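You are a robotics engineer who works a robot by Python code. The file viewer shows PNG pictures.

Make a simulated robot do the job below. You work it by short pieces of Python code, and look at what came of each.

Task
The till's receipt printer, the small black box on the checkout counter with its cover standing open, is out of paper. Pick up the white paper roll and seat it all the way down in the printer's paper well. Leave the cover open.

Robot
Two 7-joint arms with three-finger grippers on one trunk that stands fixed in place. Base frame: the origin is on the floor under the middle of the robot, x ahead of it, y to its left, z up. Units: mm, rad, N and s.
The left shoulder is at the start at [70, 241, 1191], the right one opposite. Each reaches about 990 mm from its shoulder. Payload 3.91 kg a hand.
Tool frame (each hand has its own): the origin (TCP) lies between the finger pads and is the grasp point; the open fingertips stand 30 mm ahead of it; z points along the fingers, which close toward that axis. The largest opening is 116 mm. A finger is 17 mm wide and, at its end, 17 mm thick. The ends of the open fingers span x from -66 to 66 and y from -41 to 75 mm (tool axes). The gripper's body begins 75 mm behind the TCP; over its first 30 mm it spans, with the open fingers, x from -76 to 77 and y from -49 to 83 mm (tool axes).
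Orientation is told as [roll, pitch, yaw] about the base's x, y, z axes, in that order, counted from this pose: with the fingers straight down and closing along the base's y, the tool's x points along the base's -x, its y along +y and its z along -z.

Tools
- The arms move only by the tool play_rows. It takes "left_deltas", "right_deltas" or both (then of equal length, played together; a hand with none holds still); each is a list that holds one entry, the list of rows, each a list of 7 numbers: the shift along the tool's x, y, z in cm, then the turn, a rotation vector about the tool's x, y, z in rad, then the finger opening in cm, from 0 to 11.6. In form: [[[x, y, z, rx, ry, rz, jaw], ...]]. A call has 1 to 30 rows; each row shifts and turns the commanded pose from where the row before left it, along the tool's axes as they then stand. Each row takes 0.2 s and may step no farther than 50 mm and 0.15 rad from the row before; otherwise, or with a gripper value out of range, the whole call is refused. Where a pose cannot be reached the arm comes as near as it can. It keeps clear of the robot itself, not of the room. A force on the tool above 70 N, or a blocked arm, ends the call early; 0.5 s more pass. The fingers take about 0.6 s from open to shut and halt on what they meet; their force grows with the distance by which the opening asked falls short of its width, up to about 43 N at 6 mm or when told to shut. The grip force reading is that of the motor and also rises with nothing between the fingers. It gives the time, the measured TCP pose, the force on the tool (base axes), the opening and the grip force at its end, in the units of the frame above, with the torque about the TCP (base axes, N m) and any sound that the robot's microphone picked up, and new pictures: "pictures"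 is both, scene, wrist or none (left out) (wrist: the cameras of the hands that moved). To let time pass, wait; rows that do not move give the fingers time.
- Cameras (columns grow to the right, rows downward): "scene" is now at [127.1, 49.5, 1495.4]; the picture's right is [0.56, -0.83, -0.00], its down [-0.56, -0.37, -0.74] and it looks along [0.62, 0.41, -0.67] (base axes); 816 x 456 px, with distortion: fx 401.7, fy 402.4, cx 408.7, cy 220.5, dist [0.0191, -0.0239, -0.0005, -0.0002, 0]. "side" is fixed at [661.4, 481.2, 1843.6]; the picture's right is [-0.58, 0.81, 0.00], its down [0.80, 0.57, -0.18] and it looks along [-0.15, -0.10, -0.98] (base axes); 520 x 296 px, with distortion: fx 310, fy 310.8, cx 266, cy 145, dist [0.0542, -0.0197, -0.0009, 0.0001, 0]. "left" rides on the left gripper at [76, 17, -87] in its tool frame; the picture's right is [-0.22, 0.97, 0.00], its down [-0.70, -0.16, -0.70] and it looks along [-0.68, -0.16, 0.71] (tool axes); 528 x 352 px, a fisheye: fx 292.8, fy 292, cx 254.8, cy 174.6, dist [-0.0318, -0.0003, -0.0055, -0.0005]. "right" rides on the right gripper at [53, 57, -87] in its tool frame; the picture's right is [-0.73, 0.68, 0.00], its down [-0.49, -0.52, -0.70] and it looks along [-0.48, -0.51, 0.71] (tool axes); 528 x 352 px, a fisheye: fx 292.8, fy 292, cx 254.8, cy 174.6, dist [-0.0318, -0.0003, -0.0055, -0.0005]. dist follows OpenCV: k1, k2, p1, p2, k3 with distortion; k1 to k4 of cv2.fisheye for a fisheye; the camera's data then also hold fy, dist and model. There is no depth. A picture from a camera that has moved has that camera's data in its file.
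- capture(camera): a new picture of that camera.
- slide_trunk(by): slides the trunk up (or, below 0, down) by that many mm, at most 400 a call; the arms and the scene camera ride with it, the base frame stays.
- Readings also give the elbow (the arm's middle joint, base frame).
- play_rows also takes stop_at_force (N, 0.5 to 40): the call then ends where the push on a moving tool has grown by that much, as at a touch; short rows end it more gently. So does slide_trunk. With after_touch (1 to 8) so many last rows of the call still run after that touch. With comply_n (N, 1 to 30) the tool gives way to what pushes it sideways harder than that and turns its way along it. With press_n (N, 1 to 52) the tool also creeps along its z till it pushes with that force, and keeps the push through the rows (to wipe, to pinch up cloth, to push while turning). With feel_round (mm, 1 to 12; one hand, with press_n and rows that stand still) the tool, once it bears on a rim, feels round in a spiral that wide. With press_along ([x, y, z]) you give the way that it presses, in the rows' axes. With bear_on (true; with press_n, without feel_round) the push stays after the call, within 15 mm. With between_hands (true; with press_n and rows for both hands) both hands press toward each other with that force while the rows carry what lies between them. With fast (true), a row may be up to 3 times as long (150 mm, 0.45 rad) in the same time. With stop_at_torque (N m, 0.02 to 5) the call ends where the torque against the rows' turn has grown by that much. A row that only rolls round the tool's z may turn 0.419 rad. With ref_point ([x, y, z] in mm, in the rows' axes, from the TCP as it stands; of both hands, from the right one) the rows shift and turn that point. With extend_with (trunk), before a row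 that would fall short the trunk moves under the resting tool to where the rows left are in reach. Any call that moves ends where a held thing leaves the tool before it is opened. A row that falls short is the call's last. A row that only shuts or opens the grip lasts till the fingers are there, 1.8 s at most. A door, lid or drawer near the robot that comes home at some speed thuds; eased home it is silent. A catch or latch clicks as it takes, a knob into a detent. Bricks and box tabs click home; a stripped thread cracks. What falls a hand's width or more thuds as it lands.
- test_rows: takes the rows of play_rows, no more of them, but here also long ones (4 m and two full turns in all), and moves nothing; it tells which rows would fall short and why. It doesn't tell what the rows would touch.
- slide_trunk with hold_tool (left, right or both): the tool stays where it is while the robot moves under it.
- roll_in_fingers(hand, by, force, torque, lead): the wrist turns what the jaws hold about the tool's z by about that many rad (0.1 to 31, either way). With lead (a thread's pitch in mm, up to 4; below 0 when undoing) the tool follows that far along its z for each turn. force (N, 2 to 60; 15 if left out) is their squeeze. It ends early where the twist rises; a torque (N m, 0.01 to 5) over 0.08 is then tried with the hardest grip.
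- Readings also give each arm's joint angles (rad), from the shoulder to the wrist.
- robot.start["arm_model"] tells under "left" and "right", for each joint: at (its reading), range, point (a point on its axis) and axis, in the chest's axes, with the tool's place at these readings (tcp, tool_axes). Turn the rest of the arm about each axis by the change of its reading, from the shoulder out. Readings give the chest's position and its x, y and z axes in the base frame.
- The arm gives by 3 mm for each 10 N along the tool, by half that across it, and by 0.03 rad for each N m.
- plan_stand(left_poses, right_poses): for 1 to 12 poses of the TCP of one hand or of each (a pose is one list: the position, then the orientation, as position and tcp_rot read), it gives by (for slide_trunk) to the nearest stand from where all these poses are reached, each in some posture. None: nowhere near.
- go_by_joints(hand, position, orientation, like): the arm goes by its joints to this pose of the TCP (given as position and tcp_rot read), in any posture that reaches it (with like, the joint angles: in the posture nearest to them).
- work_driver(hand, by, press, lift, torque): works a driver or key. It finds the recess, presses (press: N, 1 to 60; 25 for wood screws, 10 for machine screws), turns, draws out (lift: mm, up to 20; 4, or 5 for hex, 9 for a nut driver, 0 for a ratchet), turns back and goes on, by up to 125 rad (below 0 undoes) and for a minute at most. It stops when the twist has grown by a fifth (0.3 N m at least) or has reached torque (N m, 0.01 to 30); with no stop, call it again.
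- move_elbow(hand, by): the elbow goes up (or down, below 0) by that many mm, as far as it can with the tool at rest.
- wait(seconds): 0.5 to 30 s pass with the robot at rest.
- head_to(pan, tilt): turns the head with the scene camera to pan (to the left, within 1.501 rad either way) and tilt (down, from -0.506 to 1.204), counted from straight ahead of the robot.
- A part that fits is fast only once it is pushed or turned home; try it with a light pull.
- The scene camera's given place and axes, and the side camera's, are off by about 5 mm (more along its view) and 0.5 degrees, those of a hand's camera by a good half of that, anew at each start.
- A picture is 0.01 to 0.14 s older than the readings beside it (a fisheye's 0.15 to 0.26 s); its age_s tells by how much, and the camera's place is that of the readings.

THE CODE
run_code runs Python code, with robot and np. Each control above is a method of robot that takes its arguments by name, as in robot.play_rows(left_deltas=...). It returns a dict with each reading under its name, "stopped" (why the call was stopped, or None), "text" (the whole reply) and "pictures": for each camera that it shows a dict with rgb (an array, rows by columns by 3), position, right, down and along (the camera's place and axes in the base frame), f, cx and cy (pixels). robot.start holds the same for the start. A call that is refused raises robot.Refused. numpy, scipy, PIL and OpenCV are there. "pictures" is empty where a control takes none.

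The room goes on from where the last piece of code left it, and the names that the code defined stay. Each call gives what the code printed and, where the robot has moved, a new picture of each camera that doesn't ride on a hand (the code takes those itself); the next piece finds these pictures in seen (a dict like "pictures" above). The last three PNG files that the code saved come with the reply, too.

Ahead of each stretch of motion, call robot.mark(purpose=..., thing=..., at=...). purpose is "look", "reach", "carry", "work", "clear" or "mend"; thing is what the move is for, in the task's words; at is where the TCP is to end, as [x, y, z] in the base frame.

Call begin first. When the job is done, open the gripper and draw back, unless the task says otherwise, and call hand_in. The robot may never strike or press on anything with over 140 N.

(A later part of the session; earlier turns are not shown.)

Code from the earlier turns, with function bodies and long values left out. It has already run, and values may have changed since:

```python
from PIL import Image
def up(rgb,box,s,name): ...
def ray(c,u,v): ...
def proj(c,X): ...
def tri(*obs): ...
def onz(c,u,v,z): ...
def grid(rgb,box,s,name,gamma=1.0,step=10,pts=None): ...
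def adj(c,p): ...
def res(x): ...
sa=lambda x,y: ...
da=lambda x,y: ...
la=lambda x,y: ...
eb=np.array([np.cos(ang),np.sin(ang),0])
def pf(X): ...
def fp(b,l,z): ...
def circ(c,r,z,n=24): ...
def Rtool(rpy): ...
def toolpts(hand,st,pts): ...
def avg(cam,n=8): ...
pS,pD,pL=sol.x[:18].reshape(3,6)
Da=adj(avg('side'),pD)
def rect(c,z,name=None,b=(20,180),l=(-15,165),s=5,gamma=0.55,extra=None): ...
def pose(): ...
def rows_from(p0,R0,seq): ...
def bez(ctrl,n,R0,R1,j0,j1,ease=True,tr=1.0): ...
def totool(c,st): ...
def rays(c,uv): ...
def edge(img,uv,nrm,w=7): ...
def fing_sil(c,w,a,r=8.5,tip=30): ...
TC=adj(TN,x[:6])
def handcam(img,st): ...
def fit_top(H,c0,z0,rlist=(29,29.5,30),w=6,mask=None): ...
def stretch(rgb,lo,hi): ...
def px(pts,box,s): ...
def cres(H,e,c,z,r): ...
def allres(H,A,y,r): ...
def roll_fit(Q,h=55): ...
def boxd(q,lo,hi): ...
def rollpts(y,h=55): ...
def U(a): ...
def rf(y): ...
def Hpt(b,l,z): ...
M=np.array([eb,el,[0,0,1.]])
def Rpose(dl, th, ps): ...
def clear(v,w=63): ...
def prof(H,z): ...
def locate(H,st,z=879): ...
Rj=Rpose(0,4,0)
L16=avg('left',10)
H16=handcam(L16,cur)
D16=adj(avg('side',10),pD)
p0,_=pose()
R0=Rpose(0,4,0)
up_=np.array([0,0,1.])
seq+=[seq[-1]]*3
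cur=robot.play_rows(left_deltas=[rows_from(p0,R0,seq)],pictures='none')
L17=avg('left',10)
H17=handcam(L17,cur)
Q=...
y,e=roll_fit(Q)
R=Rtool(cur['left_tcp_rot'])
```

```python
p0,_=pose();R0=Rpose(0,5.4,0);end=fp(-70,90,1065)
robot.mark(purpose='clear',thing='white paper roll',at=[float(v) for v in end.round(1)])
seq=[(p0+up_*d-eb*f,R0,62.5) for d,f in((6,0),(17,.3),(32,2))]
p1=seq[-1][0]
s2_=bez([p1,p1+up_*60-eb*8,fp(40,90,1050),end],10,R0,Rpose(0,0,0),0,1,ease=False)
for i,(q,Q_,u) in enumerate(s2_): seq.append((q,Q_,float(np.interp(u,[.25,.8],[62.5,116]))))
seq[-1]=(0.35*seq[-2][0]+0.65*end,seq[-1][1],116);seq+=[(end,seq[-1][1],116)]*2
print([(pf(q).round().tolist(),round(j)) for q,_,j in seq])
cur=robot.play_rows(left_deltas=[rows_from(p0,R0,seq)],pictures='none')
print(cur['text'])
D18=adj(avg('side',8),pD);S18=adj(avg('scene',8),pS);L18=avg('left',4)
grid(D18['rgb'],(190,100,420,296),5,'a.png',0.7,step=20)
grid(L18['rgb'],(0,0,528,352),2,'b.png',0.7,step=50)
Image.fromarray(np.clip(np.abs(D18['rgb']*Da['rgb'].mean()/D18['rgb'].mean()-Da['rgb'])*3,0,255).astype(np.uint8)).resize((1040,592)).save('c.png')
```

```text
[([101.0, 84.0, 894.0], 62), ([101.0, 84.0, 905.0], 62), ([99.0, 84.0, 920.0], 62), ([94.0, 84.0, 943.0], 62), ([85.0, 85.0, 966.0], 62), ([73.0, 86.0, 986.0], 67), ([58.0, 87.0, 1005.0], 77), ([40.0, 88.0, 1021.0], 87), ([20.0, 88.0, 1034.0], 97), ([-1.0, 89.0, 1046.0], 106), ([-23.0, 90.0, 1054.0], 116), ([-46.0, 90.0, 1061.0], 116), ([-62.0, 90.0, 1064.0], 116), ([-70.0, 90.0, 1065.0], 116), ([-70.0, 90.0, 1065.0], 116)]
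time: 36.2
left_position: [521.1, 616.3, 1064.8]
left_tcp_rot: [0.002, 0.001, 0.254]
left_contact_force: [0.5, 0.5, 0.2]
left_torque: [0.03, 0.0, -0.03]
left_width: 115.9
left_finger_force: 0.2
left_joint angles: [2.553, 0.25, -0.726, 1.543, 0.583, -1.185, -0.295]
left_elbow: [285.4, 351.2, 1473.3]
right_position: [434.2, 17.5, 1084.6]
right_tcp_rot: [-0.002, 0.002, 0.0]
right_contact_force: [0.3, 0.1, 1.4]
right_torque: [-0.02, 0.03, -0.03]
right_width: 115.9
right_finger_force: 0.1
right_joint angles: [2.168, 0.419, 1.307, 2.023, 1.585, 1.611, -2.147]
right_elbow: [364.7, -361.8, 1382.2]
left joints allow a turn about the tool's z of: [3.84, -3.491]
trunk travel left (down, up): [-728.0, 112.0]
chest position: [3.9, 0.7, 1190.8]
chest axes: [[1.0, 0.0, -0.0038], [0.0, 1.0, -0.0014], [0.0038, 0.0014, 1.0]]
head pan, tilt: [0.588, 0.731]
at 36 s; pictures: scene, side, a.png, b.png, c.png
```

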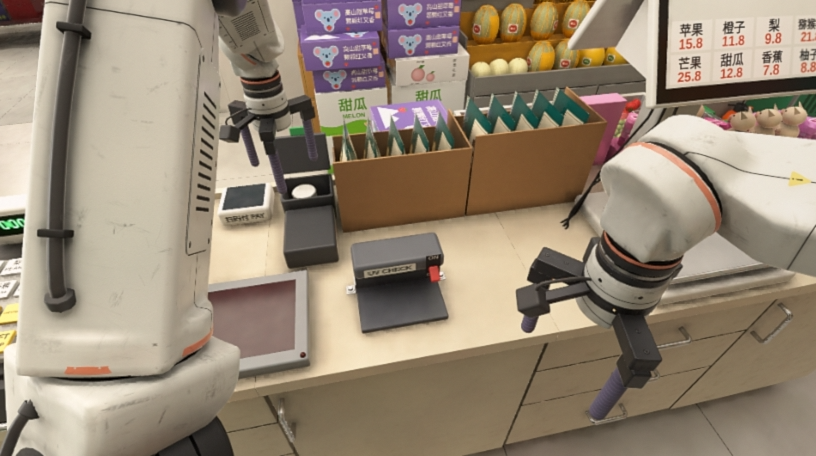

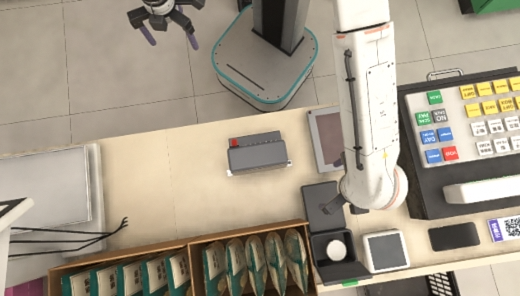

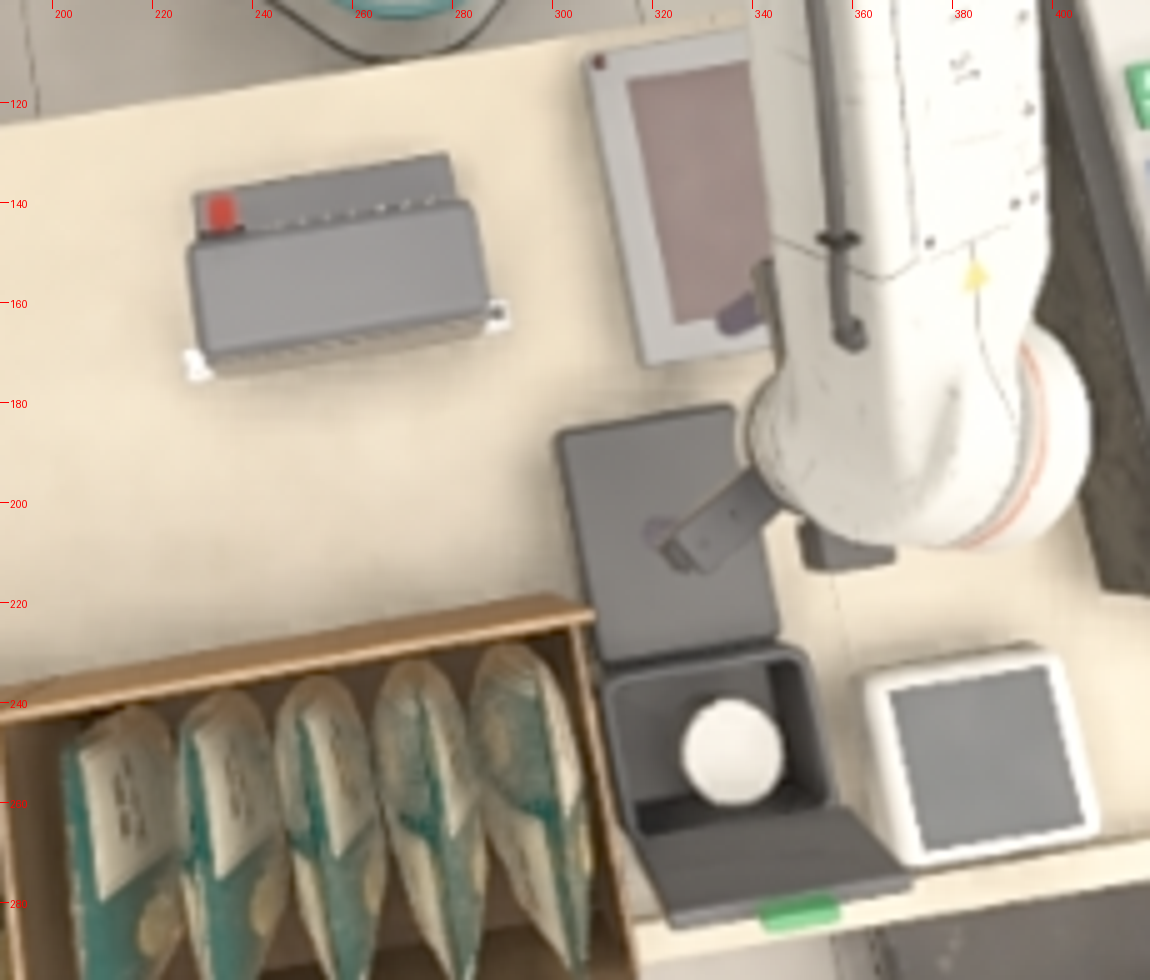

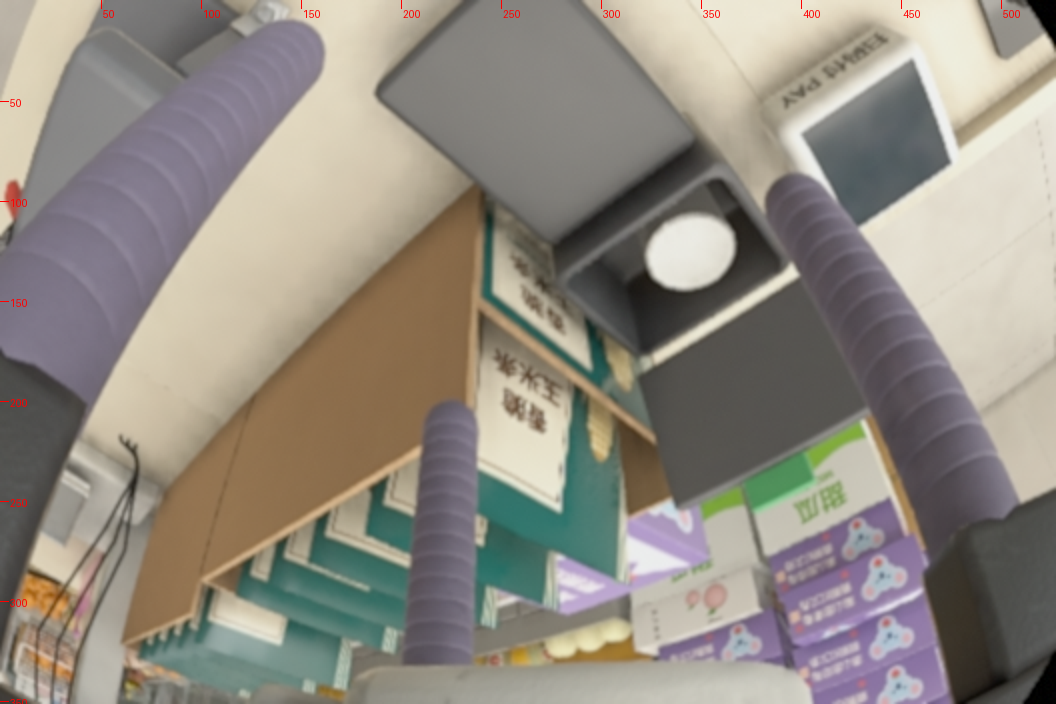

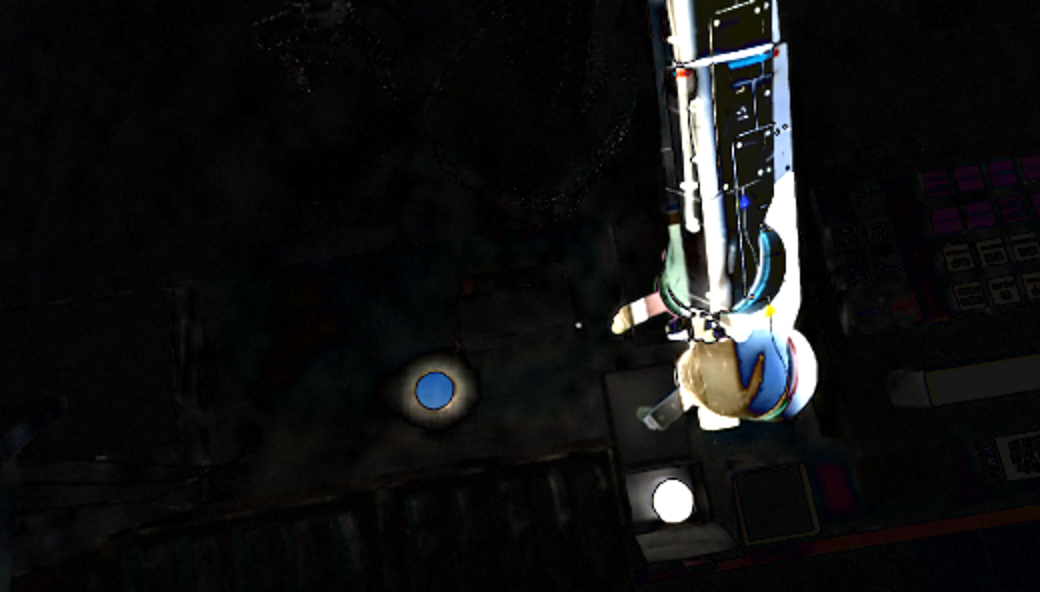

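Request:
hand_in()

```text
Handed in.
```

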